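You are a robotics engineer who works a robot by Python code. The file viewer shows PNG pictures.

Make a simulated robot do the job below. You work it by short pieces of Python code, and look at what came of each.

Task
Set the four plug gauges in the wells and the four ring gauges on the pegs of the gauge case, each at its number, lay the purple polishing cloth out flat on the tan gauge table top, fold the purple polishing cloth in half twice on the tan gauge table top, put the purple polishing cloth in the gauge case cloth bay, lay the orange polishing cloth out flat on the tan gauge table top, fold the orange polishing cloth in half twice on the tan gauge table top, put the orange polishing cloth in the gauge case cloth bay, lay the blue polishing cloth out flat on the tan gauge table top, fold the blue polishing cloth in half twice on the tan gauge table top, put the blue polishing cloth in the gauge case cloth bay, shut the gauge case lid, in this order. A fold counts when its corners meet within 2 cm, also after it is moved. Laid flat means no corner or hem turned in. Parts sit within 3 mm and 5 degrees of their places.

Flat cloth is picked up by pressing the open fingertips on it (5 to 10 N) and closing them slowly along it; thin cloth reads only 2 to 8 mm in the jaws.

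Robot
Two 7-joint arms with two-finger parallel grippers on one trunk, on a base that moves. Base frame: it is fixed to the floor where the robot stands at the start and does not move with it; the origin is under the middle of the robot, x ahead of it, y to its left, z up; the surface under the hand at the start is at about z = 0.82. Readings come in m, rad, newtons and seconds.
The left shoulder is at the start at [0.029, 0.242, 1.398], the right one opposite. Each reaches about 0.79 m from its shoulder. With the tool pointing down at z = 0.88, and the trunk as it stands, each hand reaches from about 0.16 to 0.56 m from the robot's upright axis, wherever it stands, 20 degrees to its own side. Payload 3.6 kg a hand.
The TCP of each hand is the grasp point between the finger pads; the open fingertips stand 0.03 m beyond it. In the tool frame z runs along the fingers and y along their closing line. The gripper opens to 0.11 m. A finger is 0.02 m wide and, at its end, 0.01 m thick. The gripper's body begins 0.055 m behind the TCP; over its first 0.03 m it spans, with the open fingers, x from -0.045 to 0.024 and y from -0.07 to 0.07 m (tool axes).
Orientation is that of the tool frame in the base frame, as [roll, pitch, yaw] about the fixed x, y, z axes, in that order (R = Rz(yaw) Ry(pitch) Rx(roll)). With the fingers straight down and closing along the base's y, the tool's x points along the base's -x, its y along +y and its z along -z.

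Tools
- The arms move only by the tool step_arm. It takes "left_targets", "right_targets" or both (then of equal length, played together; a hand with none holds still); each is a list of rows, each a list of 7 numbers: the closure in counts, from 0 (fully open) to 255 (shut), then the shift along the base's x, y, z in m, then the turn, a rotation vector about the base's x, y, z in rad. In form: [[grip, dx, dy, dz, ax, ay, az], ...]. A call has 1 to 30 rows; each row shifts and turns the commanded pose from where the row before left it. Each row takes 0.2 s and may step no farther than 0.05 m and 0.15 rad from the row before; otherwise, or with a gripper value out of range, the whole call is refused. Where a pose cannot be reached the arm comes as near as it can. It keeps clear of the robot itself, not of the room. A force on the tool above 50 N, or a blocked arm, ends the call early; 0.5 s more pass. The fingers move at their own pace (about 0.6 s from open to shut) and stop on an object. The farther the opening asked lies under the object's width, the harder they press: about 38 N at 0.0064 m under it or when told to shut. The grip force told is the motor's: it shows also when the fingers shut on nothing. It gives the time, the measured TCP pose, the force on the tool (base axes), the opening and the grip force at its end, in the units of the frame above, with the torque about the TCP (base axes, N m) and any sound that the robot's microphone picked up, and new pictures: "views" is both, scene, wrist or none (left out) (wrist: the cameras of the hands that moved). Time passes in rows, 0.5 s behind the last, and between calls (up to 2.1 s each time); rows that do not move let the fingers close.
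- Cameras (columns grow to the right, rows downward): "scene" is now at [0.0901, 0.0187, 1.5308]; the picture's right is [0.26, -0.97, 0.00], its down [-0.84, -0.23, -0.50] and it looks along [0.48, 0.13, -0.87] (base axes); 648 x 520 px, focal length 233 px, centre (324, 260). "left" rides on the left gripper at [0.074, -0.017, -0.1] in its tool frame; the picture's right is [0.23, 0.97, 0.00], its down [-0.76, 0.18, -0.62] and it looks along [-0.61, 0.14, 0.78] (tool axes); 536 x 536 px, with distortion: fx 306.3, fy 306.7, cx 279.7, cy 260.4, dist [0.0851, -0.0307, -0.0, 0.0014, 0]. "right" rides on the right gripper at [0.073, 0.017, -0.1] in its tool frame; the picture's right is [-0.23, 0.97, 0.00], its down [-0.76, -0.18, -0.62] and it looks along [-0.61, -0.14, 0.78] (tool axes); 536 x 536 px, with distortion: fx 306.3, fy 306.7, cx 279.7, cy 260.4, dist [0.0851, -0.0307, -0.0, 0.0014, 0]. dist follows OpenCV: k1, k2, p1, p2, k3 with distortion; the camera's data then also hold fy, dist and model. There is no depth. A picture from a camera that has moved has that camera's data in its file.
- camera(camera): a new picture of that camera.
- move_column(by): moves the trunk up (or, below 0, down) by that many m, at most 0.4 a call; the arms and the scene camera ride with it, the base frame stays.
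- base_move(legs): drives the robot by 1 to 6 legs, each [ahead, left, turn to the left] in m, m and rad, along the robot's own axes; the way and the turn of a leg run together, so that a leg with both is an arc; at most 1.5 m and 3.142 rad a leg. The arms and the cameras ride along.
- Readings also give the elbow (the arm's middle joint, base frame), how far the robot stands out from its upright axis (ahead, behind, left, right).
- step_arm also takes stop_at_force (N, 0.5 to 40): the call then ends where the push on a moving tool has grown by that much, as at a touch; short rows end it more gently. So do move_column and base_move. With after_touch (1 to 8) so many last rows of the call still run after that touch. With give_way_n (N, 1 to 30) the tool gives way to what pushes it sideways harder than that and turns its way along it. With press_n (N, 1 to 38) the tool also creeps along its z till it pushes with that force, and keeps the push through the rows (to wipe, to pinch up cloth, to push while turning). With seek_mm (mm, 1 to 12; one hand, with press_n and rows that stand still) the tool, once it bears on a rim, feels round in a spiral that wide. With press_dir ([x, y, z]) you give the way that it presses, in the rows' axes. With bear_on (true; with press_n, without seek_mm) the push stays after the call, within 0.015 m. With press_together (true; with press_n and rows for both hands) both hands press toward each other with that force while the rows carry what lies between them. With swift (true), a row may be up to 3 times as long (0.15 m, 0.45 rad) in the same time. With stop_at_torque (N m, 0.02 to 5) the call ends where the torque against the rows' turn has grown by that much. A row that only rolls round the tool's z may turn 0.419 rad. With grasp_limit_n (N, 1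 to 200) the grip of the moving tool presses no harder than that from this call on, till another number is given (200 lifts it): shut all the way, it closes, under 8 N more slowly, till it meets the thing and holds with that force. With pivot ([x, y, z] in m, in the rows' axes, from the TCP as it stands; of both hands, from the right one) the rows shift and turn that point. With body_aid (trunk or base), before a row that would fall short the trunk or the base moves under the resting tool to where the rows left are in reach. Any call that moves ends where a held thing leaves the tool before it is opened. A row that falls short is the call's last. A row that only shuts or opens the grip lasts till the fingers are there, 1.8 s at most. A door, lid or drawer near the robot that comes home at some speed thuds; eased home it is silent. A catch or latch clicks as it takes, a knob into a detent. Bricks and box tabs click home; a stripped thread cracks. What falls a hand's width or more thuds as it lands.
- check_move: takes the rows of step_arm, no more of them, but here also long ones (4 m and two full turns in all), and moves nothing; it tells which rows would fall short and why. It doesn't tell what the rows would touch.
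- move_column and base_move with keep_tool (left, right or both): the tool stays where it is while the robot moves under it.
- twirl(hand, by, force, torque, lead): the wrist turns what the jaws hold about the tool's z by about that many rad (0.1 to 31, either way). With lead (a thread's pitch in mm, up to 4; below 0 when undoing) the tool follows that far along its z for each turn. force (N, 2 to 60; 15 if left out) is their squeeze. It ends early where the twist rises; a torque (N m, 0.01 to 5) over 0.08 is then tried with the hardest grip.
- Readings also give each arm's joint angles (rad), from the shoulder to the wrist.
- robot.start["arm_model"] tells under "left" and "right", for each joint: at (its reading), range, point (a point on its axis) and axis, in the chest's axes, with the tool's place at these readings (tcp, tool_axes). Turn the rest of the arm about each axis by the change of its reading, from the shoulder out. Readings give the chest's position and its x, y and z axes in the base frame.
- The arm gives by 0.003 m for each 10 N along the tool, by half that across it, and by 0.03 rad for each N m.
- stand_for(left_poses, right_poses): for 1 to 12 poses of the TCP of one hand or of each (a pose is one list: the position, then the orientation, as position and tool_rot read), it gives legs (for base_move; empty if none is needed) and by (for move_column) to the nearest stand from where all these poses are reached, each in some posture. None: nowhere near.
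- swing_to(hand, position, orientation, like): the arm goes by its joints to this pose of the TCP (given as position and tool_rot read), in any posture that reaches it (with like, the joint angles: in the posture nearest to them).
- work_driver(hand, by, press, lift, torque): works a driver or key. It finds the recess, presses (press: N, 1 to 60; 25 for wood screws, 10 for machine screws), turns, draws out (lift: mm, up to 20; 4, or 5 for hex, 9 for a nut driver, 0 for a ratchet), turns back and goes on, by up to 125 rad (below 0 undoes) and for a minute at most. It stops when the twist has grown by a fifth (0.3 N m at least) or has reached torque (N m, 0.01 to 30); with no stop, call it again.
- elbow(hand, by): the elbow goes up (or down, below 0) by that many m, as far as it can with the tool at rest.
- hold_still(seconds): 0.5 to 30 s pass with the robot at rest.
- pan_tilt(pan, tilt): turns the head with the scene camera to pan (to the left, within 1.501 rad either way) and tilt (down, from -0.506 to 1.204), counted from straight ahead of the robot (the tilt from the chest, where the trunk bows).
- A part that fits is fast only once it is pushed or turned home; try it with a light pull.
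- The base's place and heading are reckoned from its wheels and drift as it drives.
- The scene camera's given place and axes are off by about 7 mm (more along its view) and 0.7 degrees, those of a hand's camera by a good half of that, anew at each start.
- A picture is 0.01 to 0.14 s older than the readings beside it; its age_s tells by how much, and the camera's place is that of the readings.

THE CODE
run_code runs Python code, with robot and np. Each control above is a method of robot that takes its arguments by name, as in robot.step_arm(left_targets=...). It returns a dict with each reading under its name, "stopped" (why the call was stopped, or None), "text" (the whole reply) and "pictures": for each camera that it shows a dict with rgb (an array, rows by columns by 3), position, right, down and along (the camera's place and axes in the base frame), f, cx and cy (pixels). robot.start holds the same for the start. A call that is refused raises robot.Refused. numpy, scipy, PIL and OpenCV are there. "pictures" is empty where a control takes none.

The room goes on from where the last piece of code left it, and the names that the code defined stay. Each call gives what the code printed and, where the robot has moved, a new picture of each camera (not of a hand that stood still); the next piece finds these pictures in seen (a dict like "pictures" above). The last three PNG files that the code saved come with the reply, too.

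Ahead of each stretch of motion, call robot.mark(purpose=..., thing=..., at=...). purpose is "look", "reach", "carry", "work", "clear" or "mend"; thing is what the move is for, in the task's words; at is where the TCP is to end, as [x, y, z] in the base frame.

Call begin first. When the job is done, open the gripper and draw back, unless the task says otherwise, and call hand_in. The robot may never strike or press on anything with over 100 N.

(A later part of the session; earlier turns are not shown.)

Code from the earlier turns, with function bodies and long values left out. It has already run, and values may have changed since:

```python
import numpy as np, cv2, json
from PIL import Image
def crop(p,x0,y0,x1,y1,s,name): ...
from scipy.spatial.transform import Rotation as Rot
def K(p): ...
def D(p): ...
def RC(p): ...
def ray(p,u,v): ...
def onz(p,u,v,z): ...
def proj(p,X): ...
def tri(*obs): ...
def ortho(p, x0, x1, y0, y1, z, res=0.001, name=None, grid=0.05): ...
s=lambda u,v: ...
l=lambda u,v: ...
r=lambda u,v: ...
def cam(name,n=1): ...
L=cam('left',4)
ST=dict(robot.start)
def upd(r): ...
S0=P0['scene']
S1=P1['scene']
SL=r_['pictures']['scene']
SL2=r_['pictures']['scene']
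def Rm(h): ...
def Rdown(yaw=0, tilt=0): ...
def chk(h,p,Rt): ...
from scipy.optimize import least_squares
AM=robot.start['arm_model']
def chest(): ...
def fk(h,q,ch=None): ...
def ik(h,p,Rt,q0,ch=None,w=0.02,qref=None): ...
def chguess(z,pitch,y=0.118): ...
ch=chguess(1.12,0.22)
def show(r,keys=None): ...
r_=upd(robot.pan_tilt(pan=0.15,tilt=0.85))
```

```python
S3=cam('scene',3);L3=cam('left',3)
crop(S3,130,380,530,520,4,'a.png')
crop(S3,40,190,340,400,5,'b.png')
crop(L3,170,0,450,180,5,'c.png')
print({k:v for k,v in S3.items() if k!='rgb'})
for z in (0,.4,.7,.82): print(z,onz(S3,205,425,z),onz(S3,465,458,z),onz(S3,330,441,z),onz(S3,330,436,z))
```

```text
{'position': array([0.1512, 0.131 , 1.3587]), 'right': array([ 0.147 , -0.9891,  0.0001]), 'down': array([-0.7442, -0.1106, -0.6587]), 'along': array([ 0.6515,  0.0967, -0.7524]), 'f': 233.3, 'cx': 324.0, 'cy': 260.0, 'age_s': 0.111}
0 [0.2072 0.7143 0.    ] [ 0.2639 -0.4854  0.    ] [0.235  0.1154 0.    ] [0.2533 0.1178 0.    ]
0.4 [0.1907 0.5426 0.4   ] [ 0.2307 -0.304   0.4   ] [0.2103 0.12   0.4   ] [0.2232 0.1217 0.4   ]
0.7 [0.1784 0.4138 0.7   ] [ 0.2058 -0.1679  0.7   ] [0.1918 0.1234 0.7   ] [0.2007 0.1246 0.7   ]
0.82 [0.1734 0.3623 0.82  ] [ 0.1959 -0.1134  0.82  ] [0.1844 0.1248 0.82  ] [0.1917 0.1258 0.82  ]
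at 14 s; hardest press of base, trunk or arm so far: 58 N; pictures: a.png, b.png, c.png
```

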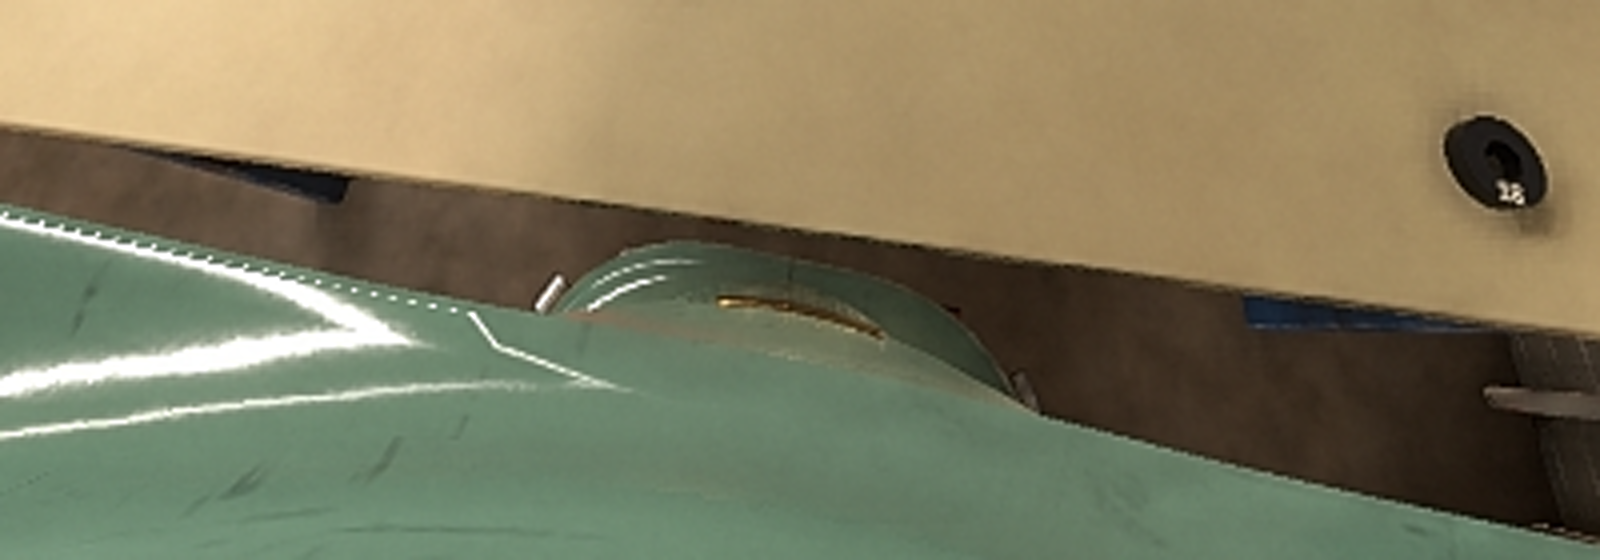

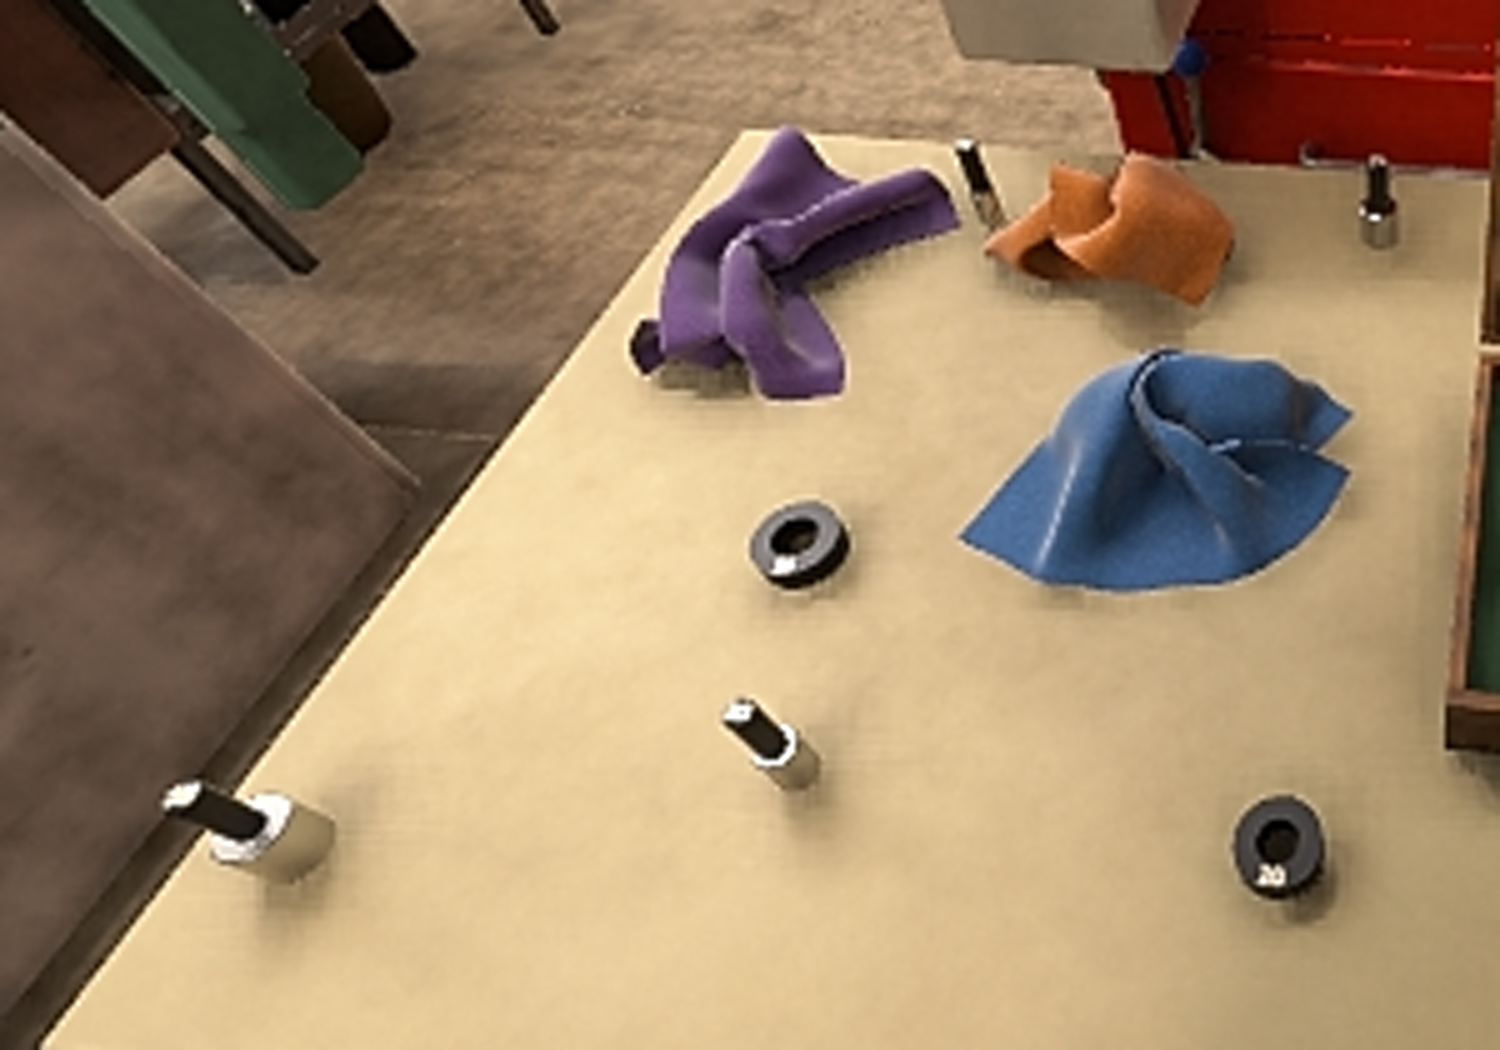

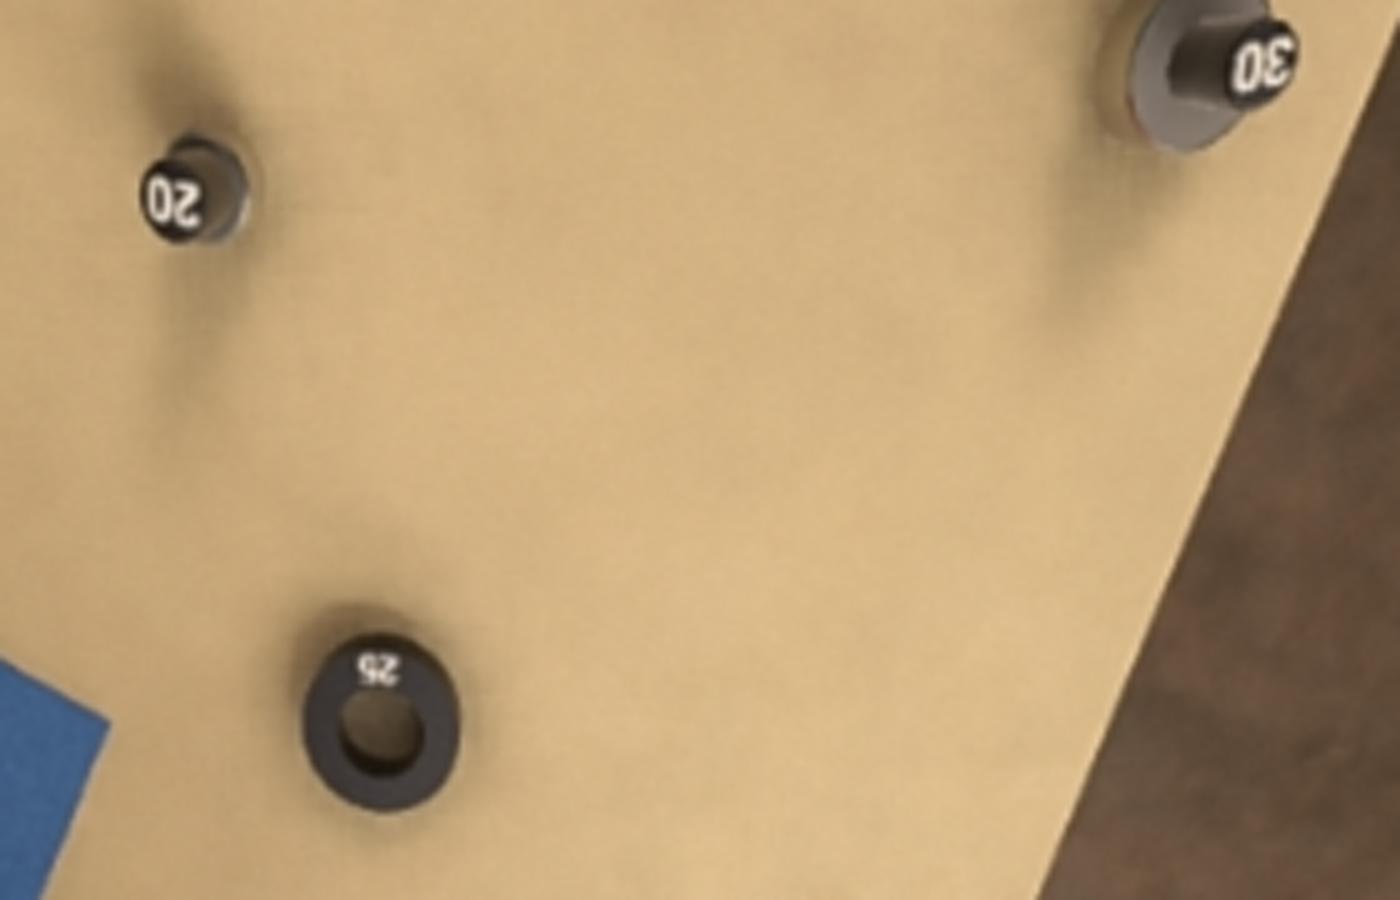

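```python
tg=dict(p20=[.32,.445,.9],p20u=[.32,.445,.98],p30=[.25,.65,.9],p16=[.69,.5,.9],p25=[.71,.24,.9],w16=[.535,.118,.93],w20=[.537,.06,.93],w25=[.54,0,.93],w30=[.542,-.062,.93],r25=[.43,.5,.855],g25=[.447,0,.92],g30=[.45,-.062,.92])
for br,q0 in(('A',[.8,.7,-.8,1.5,-1.5,1.5,-1.5]),('B',[.8,.7,-.8,1.5,1.8,-1.5,1.5])):
  for nm,p in tg.items():
    out=[]
    for yaw,t in((0,0),(0,.3),(-.5,.3),(0,.5)):
        q,e=ik('left',np.array(p),Rdown(yaw,t),np.array(q0));out.append('%s %.3f'%(q.round(1) if t in(0,) or yaw<0 else '',e))
    print(br,nm,' | '.join(out))
```

```text
A p20 [ 0.9  1.4 -1.1  2.3 -2.5  1.7 -2.7] 0.000 |  0.000 | [ 0.6  1.6 -1.   2.4 -2.5  1.1 -2.9] 0.000 |  0.023
A p20u [ 1.   1.4 -1.   2.4 -2.3  1.9 -2.8] 0.000 |  0.021 | [ 2.4  1.5 -2.6  2.5 -2.3  1.4 -3. ] 0.022 |  0.045
A p30 [-0.1  2.1 -0.8  2.1 -1.6  0.5 -3. ] 0.011 |  0.000 | [-0.2  2.2 -1.   2.  -2.6 -0.2 -2.1] 0.000 |  0.000
A p16 [ 1.8  0.5 -2.3  0.9 -1.6  1.1 -3. ] 0.088 |  0.036 | [ 1.9  0.6 -2.5  1.2 -1.6  0.5 -3. ] 0.099 |  0.005
A p25 [ 1.6  0.  -2.1  0.5 -1.6  1.3 -3. ] 0.064 |  0.013 | [ 1.7  0.2 -2.2  0.9 -1.6  0.8 -3. ] 0.058 |  0.000
A w16 [ 1.6  0.1 -1.7  1.1 -2.1  1.7 -2.6] 0.000 |  0.000 | [ 1.6  0.2 -1.7  1.5 -2.3  1.4 -2.7] 0.000 |  0.000
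A w20 [ 1.6 -0.1 -1.7  0.9 -2.1  1.7 -2.6] 0.000 |  0.000 | [ 1.6  0.1 -1.7  1.3 -2.3  1.4 -2.7] 0.000 |  0.000
A w25 [ 1.5 -0.4 -1.6  0.5 -2.2  1.7 -2.8] 0.006 |  0.000 | [ 1.6 -0.2 -1.7  1.  -2.2  1.4 -2.8] 0.000 |  0.000
A w30 [ 1.5 -0.4 -1.6  0.6 -2.2  1.7 -2.6] 0.047 |  0.023 | [ 1.5 -0.4 -1.6  0.7 -2.4  1.4 -2.9] 0.006 |  0.011
A r25 [ 1.1  1.2 -1.3  1.8 -2.3  1.6 -3. ] 0.000 |  0.000 | [ 2.   1.2 -2.6  1.9 -2.   0.7 -3. ] 0.004 |  0.000
A g25 [ 1.5 -0.2 -1.7  1.2 -2.2  1.7 -2.3] 0.000 |  0.000 | [ 1.6 -0.1 -1.8  1.5 -2.4  1.5 -2.4] 0.000 |  0.000
A g30 [ 1.4 -0.4 -1.6  0.9 -2.4  1.8 -2.4] 0.009 |  0.000 | [ 1.6 -0.3 -1.8  1.2 -2.3  1.4 -2.5] 0.000 |  0.000
B p20 [ 0.6  1.3 -0.9  2.3  1.7 -1.7  1.5] 0.000 |  0.000 | [ 0.6  1.6 -1.   2.4  1.3 -1.1  0.8] 0.000 |  0.010
B p20u [ 0.8  1.4 -0.8  2.4  2.  -1.9  1.6] 0.000 |  0.021 | [ 0.8  1.7 -0.9  2.5  1.6 -1.3  0.8] 0.005 |  0.045
B p30 [ 0.8  1.9 -1.3  2.   1.8 -1.   0.5] 0.000 |  0.000 | [-0.3  0.5  0.9  2.   1.9 -2.3 -0. ] 0.000 |  0.000
B p16 [ 1.5  0.3 -1.   0.2  1.6 -1.6  0.4] 0.041 |  0.000 | [ 1.4  0.4 -0.9  0.2  1.6 -1.4 -0.4] 0.008 |  0.000
B p25 [ 1.5 -0.1 -1.1  0.2  1.5 -1.6  0.8] 0.054 |  0.010 | [ 1.4 -0.1 -1.1  0.2  1.5 -1.3  0.1] 0.012 |  0.000
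B w16 [ 1.3  0.  -1.2  1.1  1.8 -2.1  1.7] 0.000 |  0.000 | [ 1.2  0.2 -1.2  1.5  1.4 -1.9  1.2] 0.000 |  0.000
B w20 [ 1.3 -0.2 -1.2  0.9  1.7 -2.   1.6] 0.000 |  0.000 | [ 1.2  0.  -1.2  1.3  1.4 -1.8  1.2] 0.000 |  0.000
B w25 [ 1.5 -0.4 -1.5  0.5  1.9 -1.7  1.4] 0.006 |  0.000 | [ 1.3 -0.2 -1.2  1.   1.4 -1.7  1.2] 0.000 |  0.000
B w30 [ 1.5 -0.4 -1.6  0.6  1.9 -1.7  1.5] 0.047 |  0.023 | [ 1.5 -0.4 -1.6  0.7  1.6 -1.4  1.1] 0.006 |  0.011
B r25 [ 0.7  1.1 -0.9  1.8  1.7 -1.8  1.1] 0.000 |  0.000 | [ 0.5  1.3 -0.8  1.9  1.5 -1.2  0.4] 0.000 |  0.000
B g25 [ 1.3 -0.2 -1.3  1.2  1.8 -2.1  2. ] 0.000 |  0.000 | [ 1.2 -0.1 -1.3  1.5  1.4 -1.9  1.5] 0.000 |  0.000
B g30 [ 1.4 -0.4 -1.6  0.9  1.9 -1.8  1.8] 0.009 |  0.000 | [ 1.2 -0.3 -1.3  1.2  1.3 -1.8  1.5] 0.000 |  0.000
at 14 s; hardest press of base, trunk or arm so far: 58 N; pictures: none, as the robot has not moved
```

```python
from scipy.spatial.transform import Slerp
G={'left':0,'right':0}
def cnt(w): return float(np.clip(255*(1-w/0.11),0,255))
def pos(h): return np.array(ST[h+'_position'],float)
def eul(Rt): return [float(x) for x in Rt.as_euler('xyz')]
def path(h,wps,v=0.04,w=0.12,n=None,smooth=True):
    # wps: list of (p,R or None,width or None); returns absolute samples
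    P=[pos(h)];Rs=[Rm(h)];Gs=[G[h]]
    for wp in wps:
        p,Rt,g=(list(wp)+[None,None])[:3]
        P.append(P[-1] if p is None else np.array(p,float));Rs.append(Rs[-1] if Rt is None else Rt);Gs.append(Gs[-1] if g is None else cnt(g))
    T=[0]
    for i in range(1,len(P)):
        T.append(T[-1]+max(np.linalg.norm(P[i]-P[i-1])/v,(Rs[i]*Rs[i-1].inv()).magnitude()/w,1e-3))
    if n is None: n=int(np.ceil(T[-1]+(1.5 if smooth and T[-1]>1.5 else 0)))
    n=max(n,1)
    wt=np.ones(n)
    if smooth and n>=4: wt[0]=.6;wt[-1]=.35;wt[-2]=.75
    ts=np.minimum(np.cumsum(wt)/wt.sum()*T[-1],T[-1])
    sl=Slerp(T,Rot.concatenate(Rs));P=np.array(P)
    return [(np.array([np.interp(t,T,P[:,k]) for k in range(3)]),sl(t),float(np.interp(t,T,Gs))) for t in ts]
def rows(h,smp):
    p=pos(h);Rr=Rm(h);out=[]
    for q,Rq,g in smp:
        out.append([float(g),*map(float,q-p),*map(float,(Rq*Rr.inv()).as_rotvec())]);p=q;Rr=Rq
    return out
def brief(r):
    s_='t %.1f'%r['t']
    for h in('left','right'):
        s_+='\n %s p %s rot %s F %s w %.4f gf %s elbow %s q %s'%(h,r[h+'_position'],r[h+'_tool_rot'],r[h+'_ft_force'],r[h+'_width'],r[h+'_finger_force'],np.round(r[h+'_elbow'],2),np.round(r[h+'_joint angles'],1))
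    known=('t:','left_','right_','trunk travel','robot x','stands out','chest ','head pan','hardest','stops so far')
    ex=[x for x in r['text'].split('\n') if not x.startswith(known)]
    print(s_+''.join('\n >> '+x for x in ex))
def run(rw,check=True,quiet=False,**kw):
    # rw: dict hand->rows
    n=len(next(iter(rw.values())))
    if check:
        t=robot.check_move(**{h+'_targets':x[:30] for h,x in rw.items()})['text']
        if 'fall short' in t: print('NOT RUN:',t);raise RuntimeError('reach')
    for i in range(0,n,30):
        r=upd(robot.step_arm(**{h+'_targets':x[i:i+30] for h,x in rw.items()},**kw))
        for h,x in rw.items(): G[h]=x[min(i+29,n-1)][0]
        if r['stopped']: break
    if not quiet or r['stopped'] or 'leant' in r['text']: brief(r)
    return r
def go(h,*wps,v=0.04,w=0.12,n=None,smooth=True,hold=0,**kw):
    rw=rows(h,path(h,wps,v,w,n,smooth));rw+=[[rw[-1][0],0,0,0,0,0,0]]*hold
    return run({h:rw},**kw)
def grip(h,wd,n=1,**kw):
    return run({h:[[cnt(wd),0,0,0,0,0,0]]*n},check=False,**kw)
print(tri((L3,170+173/5,200/5),(L,908/3,163/3),(S3,40+741/5,190+714/5)))
robot.mark(purpose='reach',thing='plug gauge 20',at=[0.32,0.445,0.99])
r_=upd(robot.swing_to(hand='left',position=[0.32,0.445,0.99],orientation=eul(Rdown()),like=[0.8,1.4,-0.8,2.4,2.0,-1.9,1.6]));brief(r_)
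```

```text
(array([0.3195, 0.4455, 0.885 ]), [0.0006, 0.0031, 0.0034])
t 16.3
 left p [0.3208, 0.4445, 0.9895] rot [-3.142, -0.003, -3.138] F [-0.2, 0.3, 0.2] w 0.1100 gf 0.1 elbow [0.13 0.66 1.17] q [ 0.9  1.4 -0.8  2.4  2.1 -2.   1.6]
 right p [0.3507, 0.1209, 1.2812] rot [-3.14, 0.002, 3.129] F [-0.3, 0.3, 0.1] w 0.1100 gf 0.1 elbow [ 0.29 -0.16  1.43] q [ 2.5  0.2 -1.6  1.6 -1.5  2.  -2.4]
at 16 s; hardest press of base, trunk or arm so far: 58 N; pictures: scene, left
```

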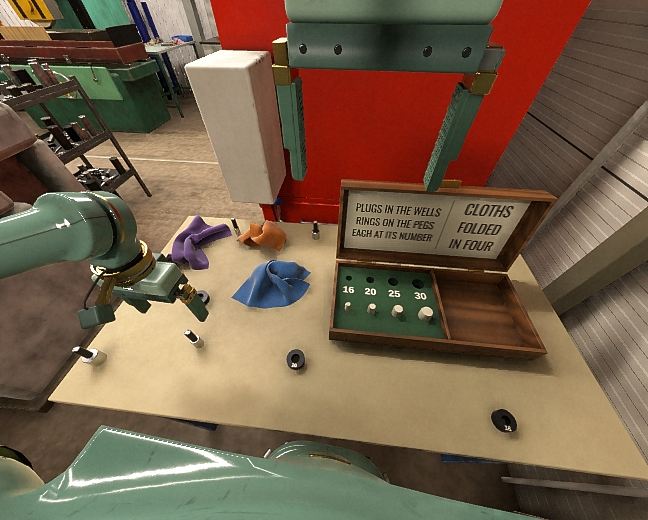

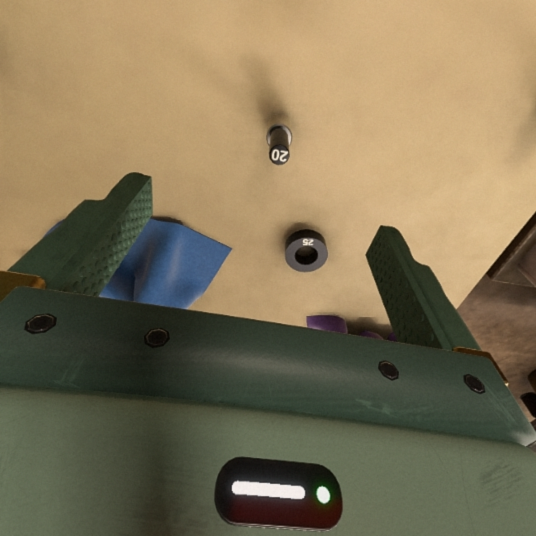

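```python
L4=cam('left',3)
def toolpt(h,x): return pos(h)+Rm(h).apply(x)
def overlay(p,pts,x0,y0,x1,y1,s,name,lines=()):
    c=cv2.resize(p['rgb'][y0:y1,x0:x1],None,fx=s,fy=s,interpolation=cv2.INTER_CUBIC)
    f=lambda uv:(int(round((uv[0]-x0+.5)*s-.5)),int(round((uv[1]-y0+.5)*s-.5)))
    if len(pts):
        for uv in proj(p,np.array(pts)): cv2.circle(c,f(uv),2,(255,0,0),-1)
    for ln in lines:
        q=[f(uv) for uv in proj(p,np.array(ln))]
        for a,b in zip(q[:-1],q[1:]): cv2.line(c,a,b,(0,255,255),1)
    Image.fromarray(c).save(name)
def circ(c,r,n=24): return [np.array(c)+[r*np.cos(a),r*np.sin(a),0] for a in np.linspace(0,2*np.pi,n,endpoint=False)]
overlay(L4,[toolpt('left',[a,b,.03]) for a in(-.01,.01) for b in(-.055,.055,-.065,.065)],100,100,440,290,5,'a.png')
crop(L4,250,110,310,180,12,'b.png')
print(tri((L3,170+173/5,200/5),(L4,279,155.5)))
print(tri((L3,170+383/5,722/5),(L4,306.5,254)))
```

```text
(array([0.3199, 0.4446, 0.8834]), [0.0001, 0.0001])
(array([0.4298, 0.5001, 0.8348]), [0.0004, 0.0004])
at 16 s; hardest press of base, trunk or arm so far: 58 N; pictures: a.png, b.png
```

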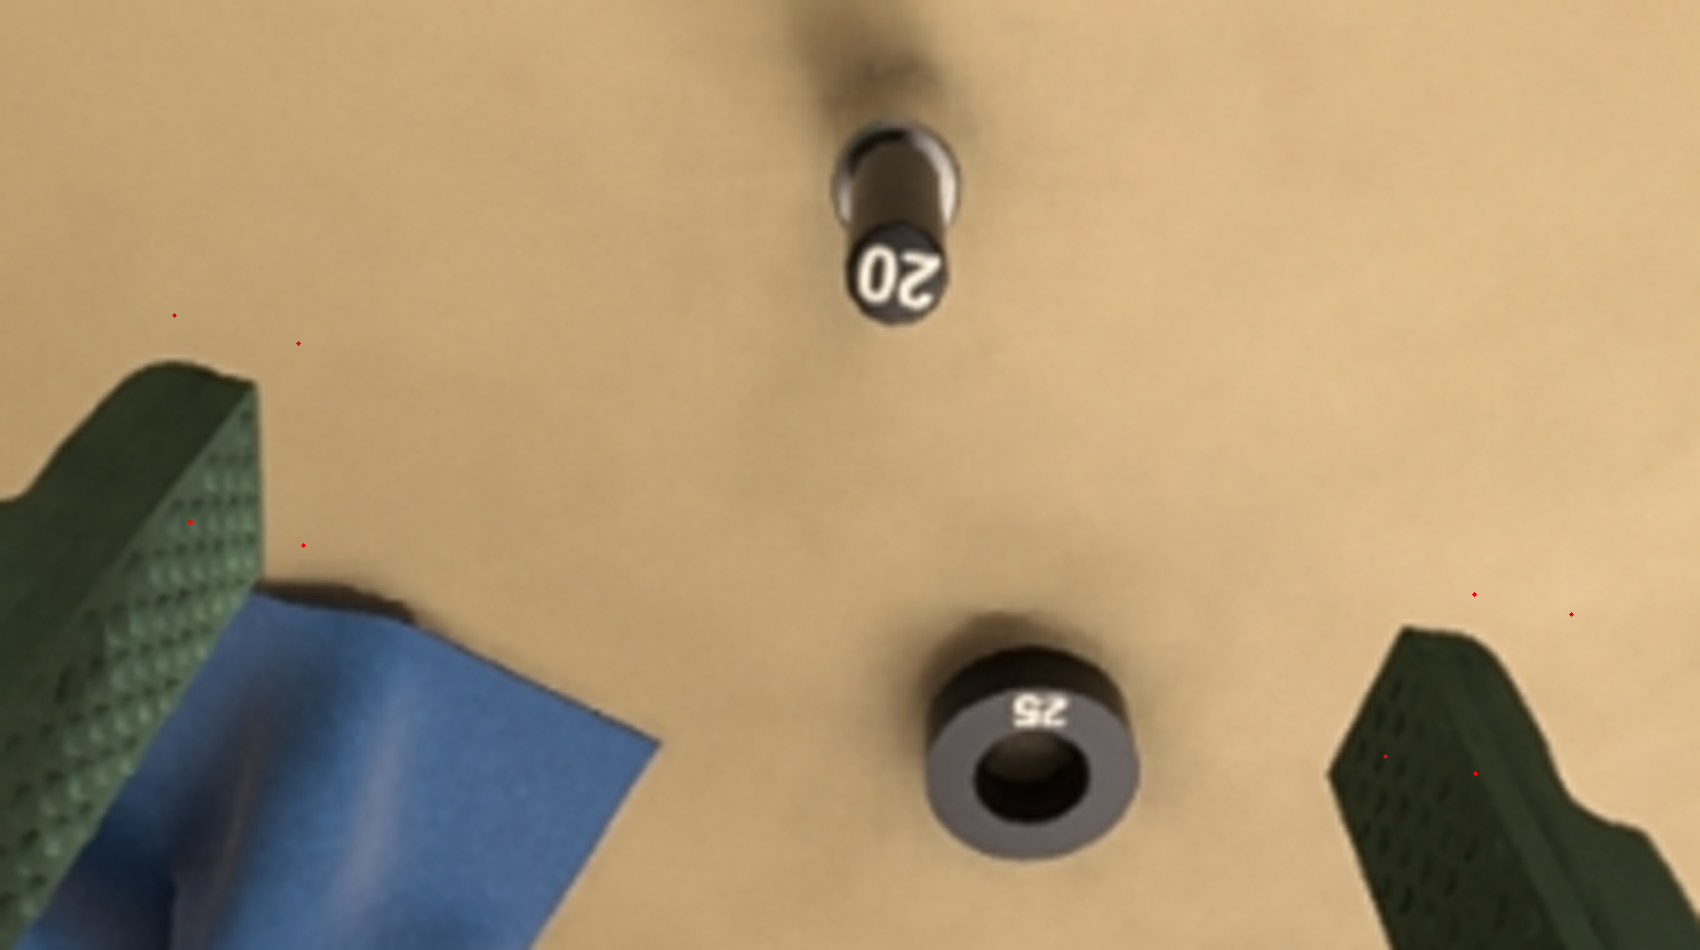

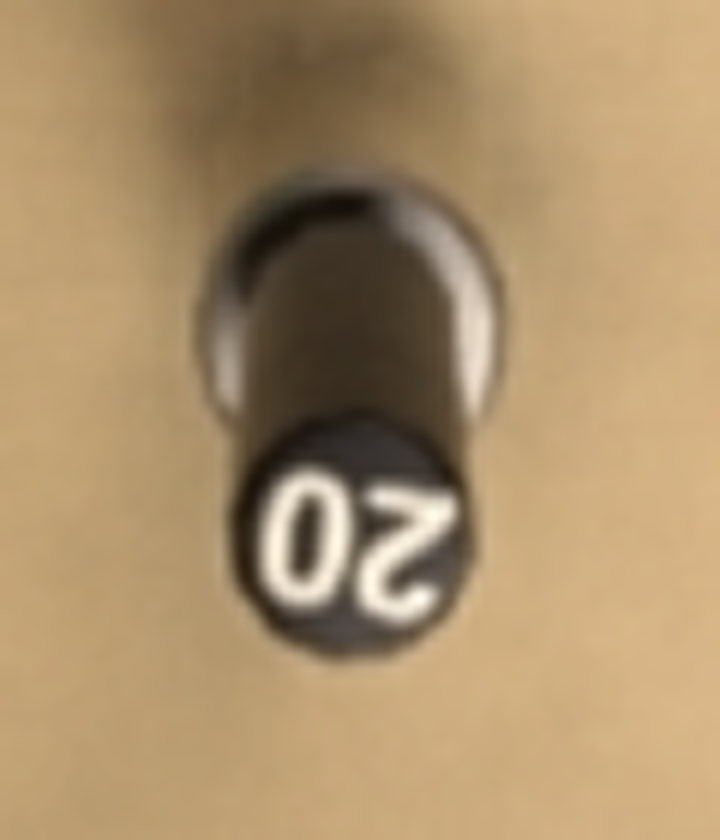

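```python
R3=cam('right',3)
overlay(R3,[toolpt('right',[a,b,.03]) for a in(-.01,.01) for b in(-.055,.055)],120,140,450,290,5,'a.png')
def fitcam(p,h,pts,uvs):
    def f(x):
        q=dict(p);q['position']=p['position']+Rm(h).apply(x)
        return (proj(q,[toolpt(h,a) for a in pts])-uvs).ravel()
    s_=least_squares(f,np.zeros(3));return s_.x,s_.fun
cs=[[.01,-.055,.03],[-.01,-.055,.03],[.01,.055,.03],[-.01,.055,.03]]
uv=(np.array([[255,381],[263,577],[1404,626],[1329,775]])+.5)/5-.5+100
print(fitcam(L4,'left',cs,uv))
print(Rm('left').inv().apply(L4['position']-pos('left')),Rm('right').inv().apply(R3['position']-pos('right')))
```

```text
(array([ 0.0052,  0.0041, -0.0014]), array([ 0.0978,  0.1152,  0.0284, -0.366 ,  0.515 , -0.5313, -0.7134,  0.8444]))
[ 0.0732 -0.0165 -0.0995] [ 0.0739  0.0176 -0.1007]
at 16 s; hardest press of base, trunk or arm so far: 58 N; pictures: a.png
```

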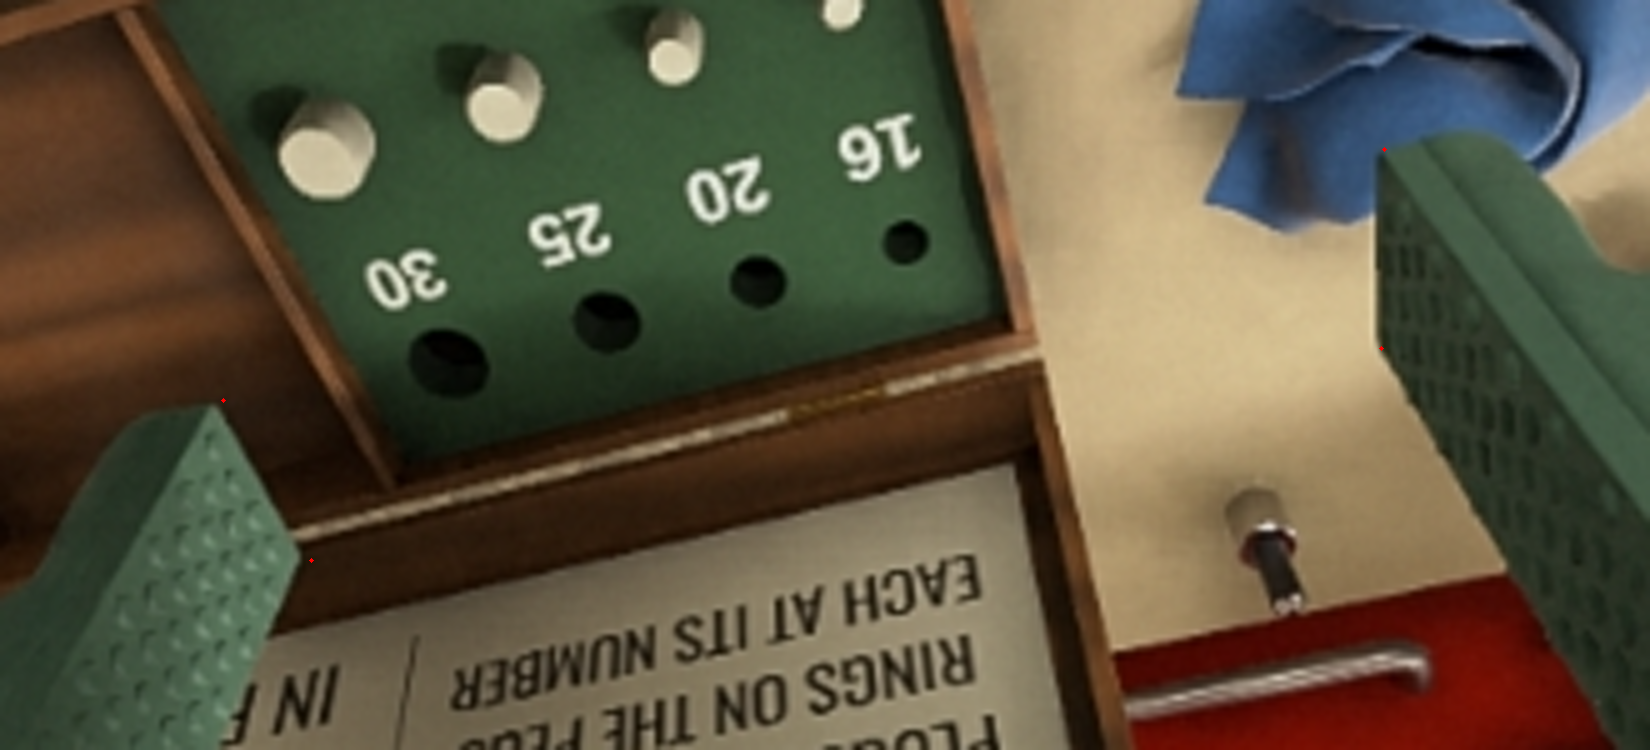

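```python
uv=(np.array([[216,404],[301,556],[1381,151],[1378,346]])+.5)/5-.5+[120,140]
offR=fitcam(R3,'right',cs,uv);print(offR)
OFF={'left':np.array([.0052,.0041,-.0014]),'right':offR[0]}
def fix(p,h,Rt=None):
    q=dict(p);q['position']=np.array(p['position'])+(Rt or Rm(h)).apply(OFF[h]);q['tp']=pos(h);q['tR']=Rm(h);return q
def wc(h,n=2): return fix(cam(h,n),h)
L4c=fix(L4,'left');L3c=fix(L3,'left',Rdown())
X,e=tri((L3c,170+173/5,200/5),(L4c,279,154.3));print(X,e)
robot.mark(purpose='reach',thing='plug gauge 20',at=[X[0],X[1],0.891])
go('left',([X[0],X[1],0.93],Rdown(),0.045),([X[0],X[1],0.891],None,0.04),v=0.03)
L5=wc('left');overlay(L5,[toolpt('left',[0,0,z]) for z in(0.006,.03,.071)],170,110,370,310,5,'a.png',[circ([X[0],X[1],.885],.0065)])
```

```text
(array([-0.0004,  0.0005,  0.0005]), array([-0.2435, -0.7833,  0.5429,  0.9171, -0.1918, -0.5079, -0.0377,  0.4994]))
[0.3148 0.4485 0.8829] [0.0001, 0.0001]
t 17.8
 left p [0.3141, 0.4494, 0.8909] rot [3.138, -0.001, 3.136] F [0.4, 0.0, 0.0] w 0.0411 gf 0.0 elbow [0.12 0.66 1.14] q [ 0.6  1.4 -0.9  2.3  1.7 -1.7  1.4]
 right p [0.3508, 0.1208, 1.2812] rot [-3.142, 0.002, 3.129] F [-0.1, 0.0, 0.2] w 0.1100 gf 0.1 elbow [ 0.29 -0.16  1.43] q [ 2.5  0.2 -1.6  1.6 -1.5  2.  -2.4]
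 >> left joints allow a turn about the tool's z of: [4.363, -1.571]
at 18 s; hardest press of base, trunk or arm so far: 58 N; pictures: scene, left, a.png
```

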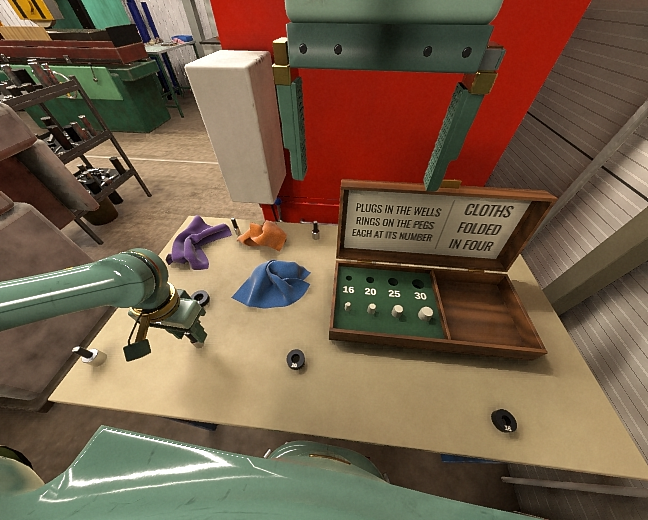

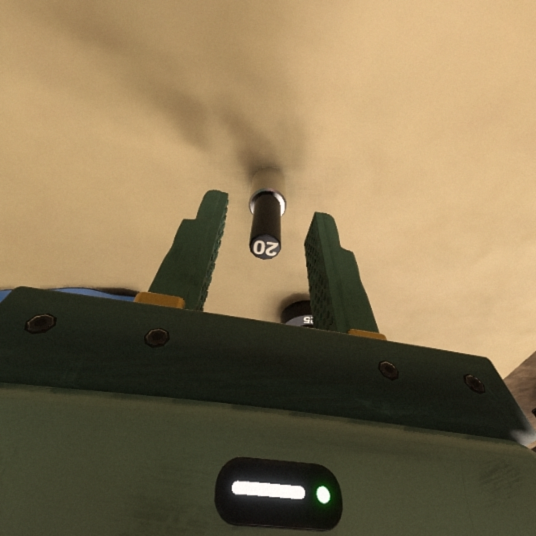

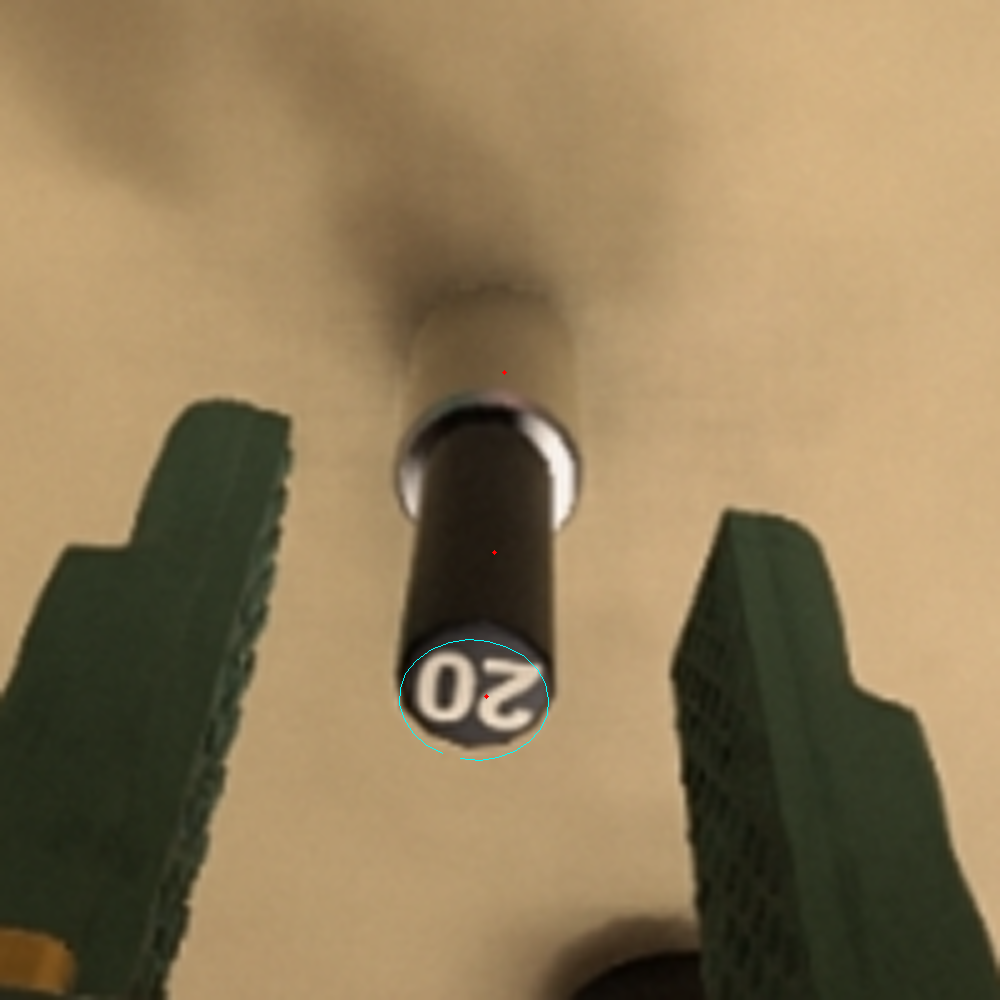

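```python
r_=grip('left',0.0)
L6=wc('left');PG=pos('left')
print(tri((L4c,279,154.3),(L5,170+477/5-.4,110+684/5-.4)))
robot.mark(purpose='carry',thing='plug gauge 20',at=[0.535,0.06,0.895])
go('left',([PG[0]+.005,PG[1]-.01,0.95],Rdown()),([0.37,0.36,0.985],),([0.532,0.062,0.985],),v=0.045)
L7=wc('left');crop(L6,170,110,370,310,4,'a.png');crop(L7,130,60,430,290,5,'b.png')
```

```text
t 18.3
 left p [0.3144, 0.4497, 0.8914] rot [3.138, -0.001, 3.136] F [0.5, -0.3, 0.0] w 0.0133 gf 38.0 elbow [0.13 0.66 1.14] q [ 0.6  1.4 -0.9  2.3  1.7 -1.7  1.4]
 right p [0.3508, 0.1209, 1.2811] rot [-3.142, 0.0, 3.129] F [-0.1, 0.2, 0.2] w 0.1100 gf 0.0 elbow [ 0.29 -0.16  1.43] q [ 2.5  0.2 -1.6  1.6 -1.5  2.  -2.4]
 >> left joints allow a turn about the tool's z of: [4.363, -1.571]
(array([0.315 , 0.4487, 0.8821]), [0.0, 0.0])
t 21.4
 left p [0.5319, 0.0607, 0.9848] rot [-3.138, 0.005, -3.136] F [0.1, 0.1, -1.1] w 0.0133 gf 37.9 elbow [0.36 0.29 1.13] q [ 1.4 -0.1 -1.1  1.   1.8 -2.2  1.8]
 right p [0.3511, 0.1205, 1.281] rot [-3.142, 0.0, 3.129] F [0.1, -0.1, 0.5] w 0.1100 gf 0.0 elbow [ 0.29 -0.16  1.43] q [ 2.5  0.2 -1.6  1.6 -1.5  2.  -2.4]
 >> left joints allow a turn about the tool's z of: [4.887, -1.222]
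at 21 s; hardest press of base, trunk or arm so far: 58 N; pictures: scene, left, a.png, b.png
```

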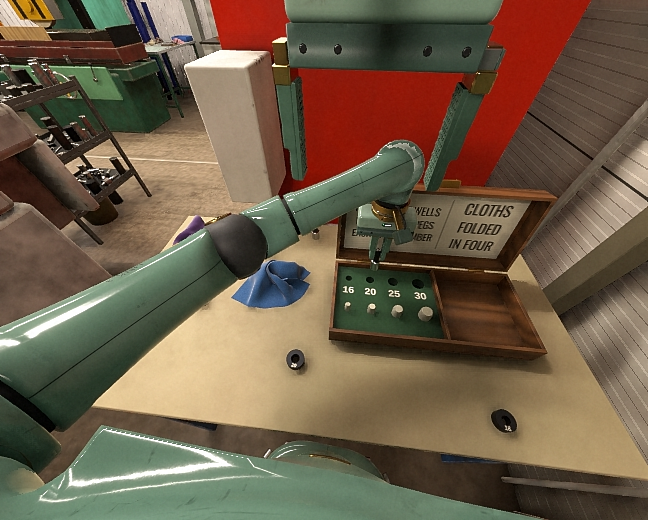

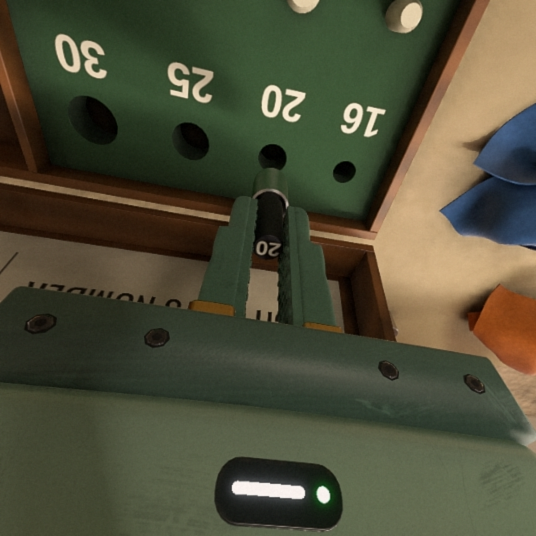

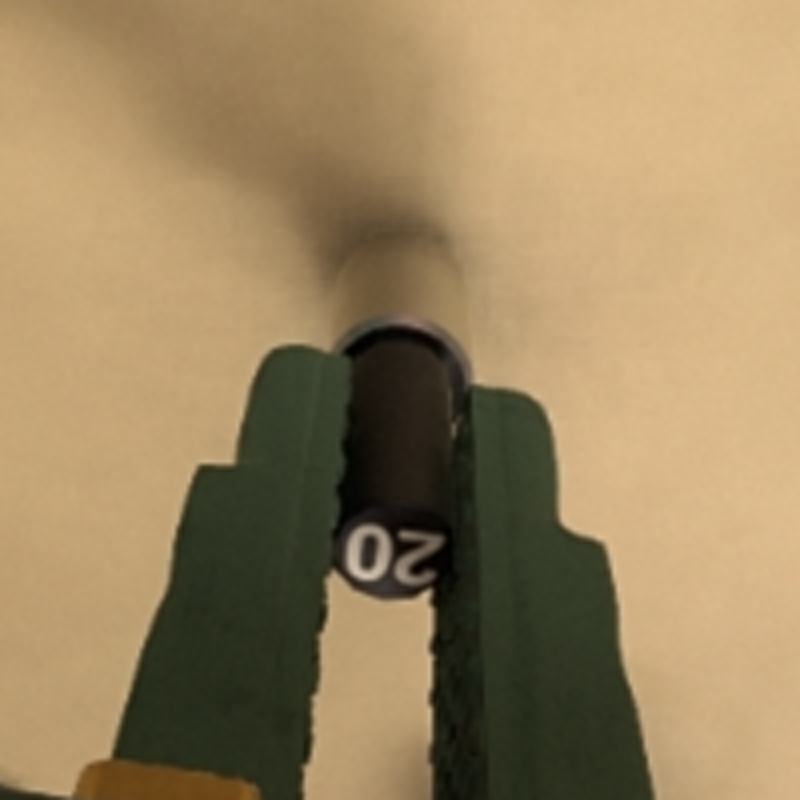

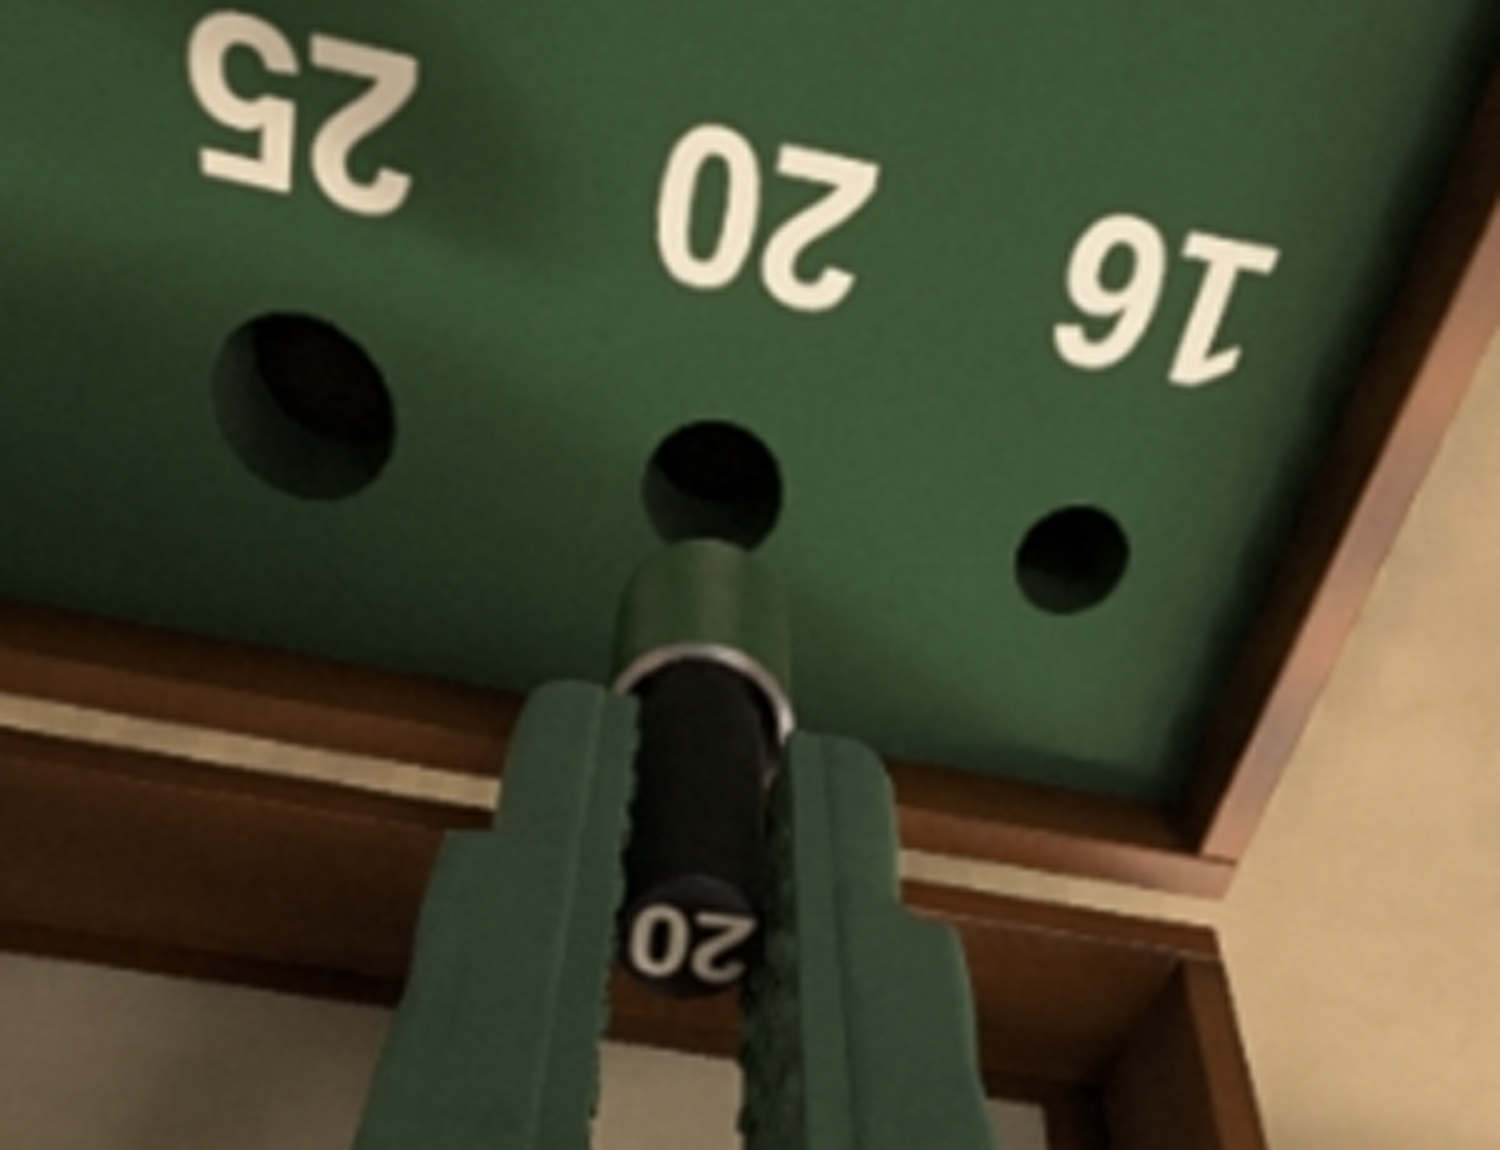

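```python
from scipy.ndimage import map_coordinates,gaussian_filter
def fitcirc(p,c,r,sign=1,span=0.003,angs=None,chan=None,it=2):
    # edge from inside to outside gets brighter (sign=1) or darker (-1); 0: either
    im=p['rgb'].astype(float);im=np.log(8+(im.mean(2) if chan is None else im[:,:,chan]));im=gaussian_filter(im,0.6)
    c=np.array(c,float);A=np.linspace(0,2*np.pi,60,endpoint=False) if angs is None else np.radians(angs)
    for k in range(it):
        ts=np.linspace(-span,span,41);E=[];W=[]
        for a in A:
            d=np.array([np.cos(a),np.sin(a),0]);uv=proj(p,c+np.outer(r+ts,d))
            g=np.gradient(map_coordinates(im,[uv[:,1],uv[:,0]],order=3,mode='nearest'));g=g*sign if sign else abs(g)
            i=np.argmax(g[2:-2])+2;E.append((c+d*(r+ts[i]))[:2]);W.append(g[i])
        E=np.array(E);W=np.clip(W,0,None);W=np.minimum(W/np.median(W),1)
        s_=least_squares(lambda x:W*(np.linalg.norm(E-x[:2],axis=1)-x[2]),[c[0],c[1],r],loss='cauchy',f_scale=0.0003)
        c[:2]=s_.x[:2];r=s_.x[2];span*=0.7
    return c,r,float(np.median(abs(s_.fun)))
R3c=fix(R3,'right')
wR=[(905,242),(758,281),(607,321),(448,362)];wL=[(344,171.5),(272,157.5),(190.5,141),(93.5,120)];rad=[.009,.011,.0135,.016]
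for z in(.85,.855,.86):
    a=[fitcirc(R3c,onz(R3c,120+u/5-.4,140+v/5-.4,z),r0,chan=1) for (u,v),r0 in zip(wR,rad)]
    b=[fitcirc(L7,onz(L7,u,v,z),r0,chan=1) for (u,v),r0 in zip(wL,rad)]
    print(z,np.linalg.norm(a[0][0]-a[3][0]),np.linalg.norm(b[0][0]-b[3][0]))
    for x,y in zip(a,b):print('  ',x[0],round(x[1],4),y[0],round(y[1],4),round(y[2],5))
```

```text
0.85 0.1847673761553031 0.18646607518052358
   [0.5331 0.1172 0.85  ] 0.008 [0.5387 0.1198 0.85  ] 0.0085 8e-05
   [0.5355 0.0598 0.85  ] 0.0101 [0.5411 0.062  0.85  ] 0.0105 3e-05
   [ 0.538  -0.0012  0.85  ] 0.0125 [0.5437 0.0002 0.85  ] 0.0132 8e-05
   [ 0.5406 -0.0674  0.85  ] 0.015 [ 0.5465 -0.0665  0.85  ] 0.0158 7e-05
0.855 0.18299269218161646 0.18247092077267998
   [0.5307 0.1174 0.855 ] 0.0079 [0.5369 0.1183 0.855 ] 0.0083 6e-05
   [0.5331 0.0606 0.855 ] 0.01 [0.5392 0.0617 0.855 ] 0.0103 8e-05
   [0.5356 0.0001 0.855 ] 0.0124 [0.5418 0.0012 0.855 ] 0.0129 7e-05
   [ 0.5382 -0.0654  0.855 ] 0.0149 [ 0.5445 -0.064   0.855 ] 0.0154 8e-05
0.86 0.18127896690522685 0.1785149705896799
   [0.5283 0.1176 0.86  ] 0.0078 [0.5351 0.1168 0.86  ] 0.0081 6e-05
   [0.5307 0.0613 0.86  ] 0.0099 [0.5373 0.0614 0.86  ] 0.0101 5e-05
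   [0.5331 0.0014 0.86  ] 0.0123 [0.5399 0.0023 0.86  ] 0.0126 6e-05
   [ 0.5357 -0.0635  0.86  ] 0.0147 [ 0.5425 -0.0616  0.86  ] 0.0151 8e-05
at 21 s; hardest press of base, trunk or arm so far: 58 N; pictures: none, as the robot has not moved
```

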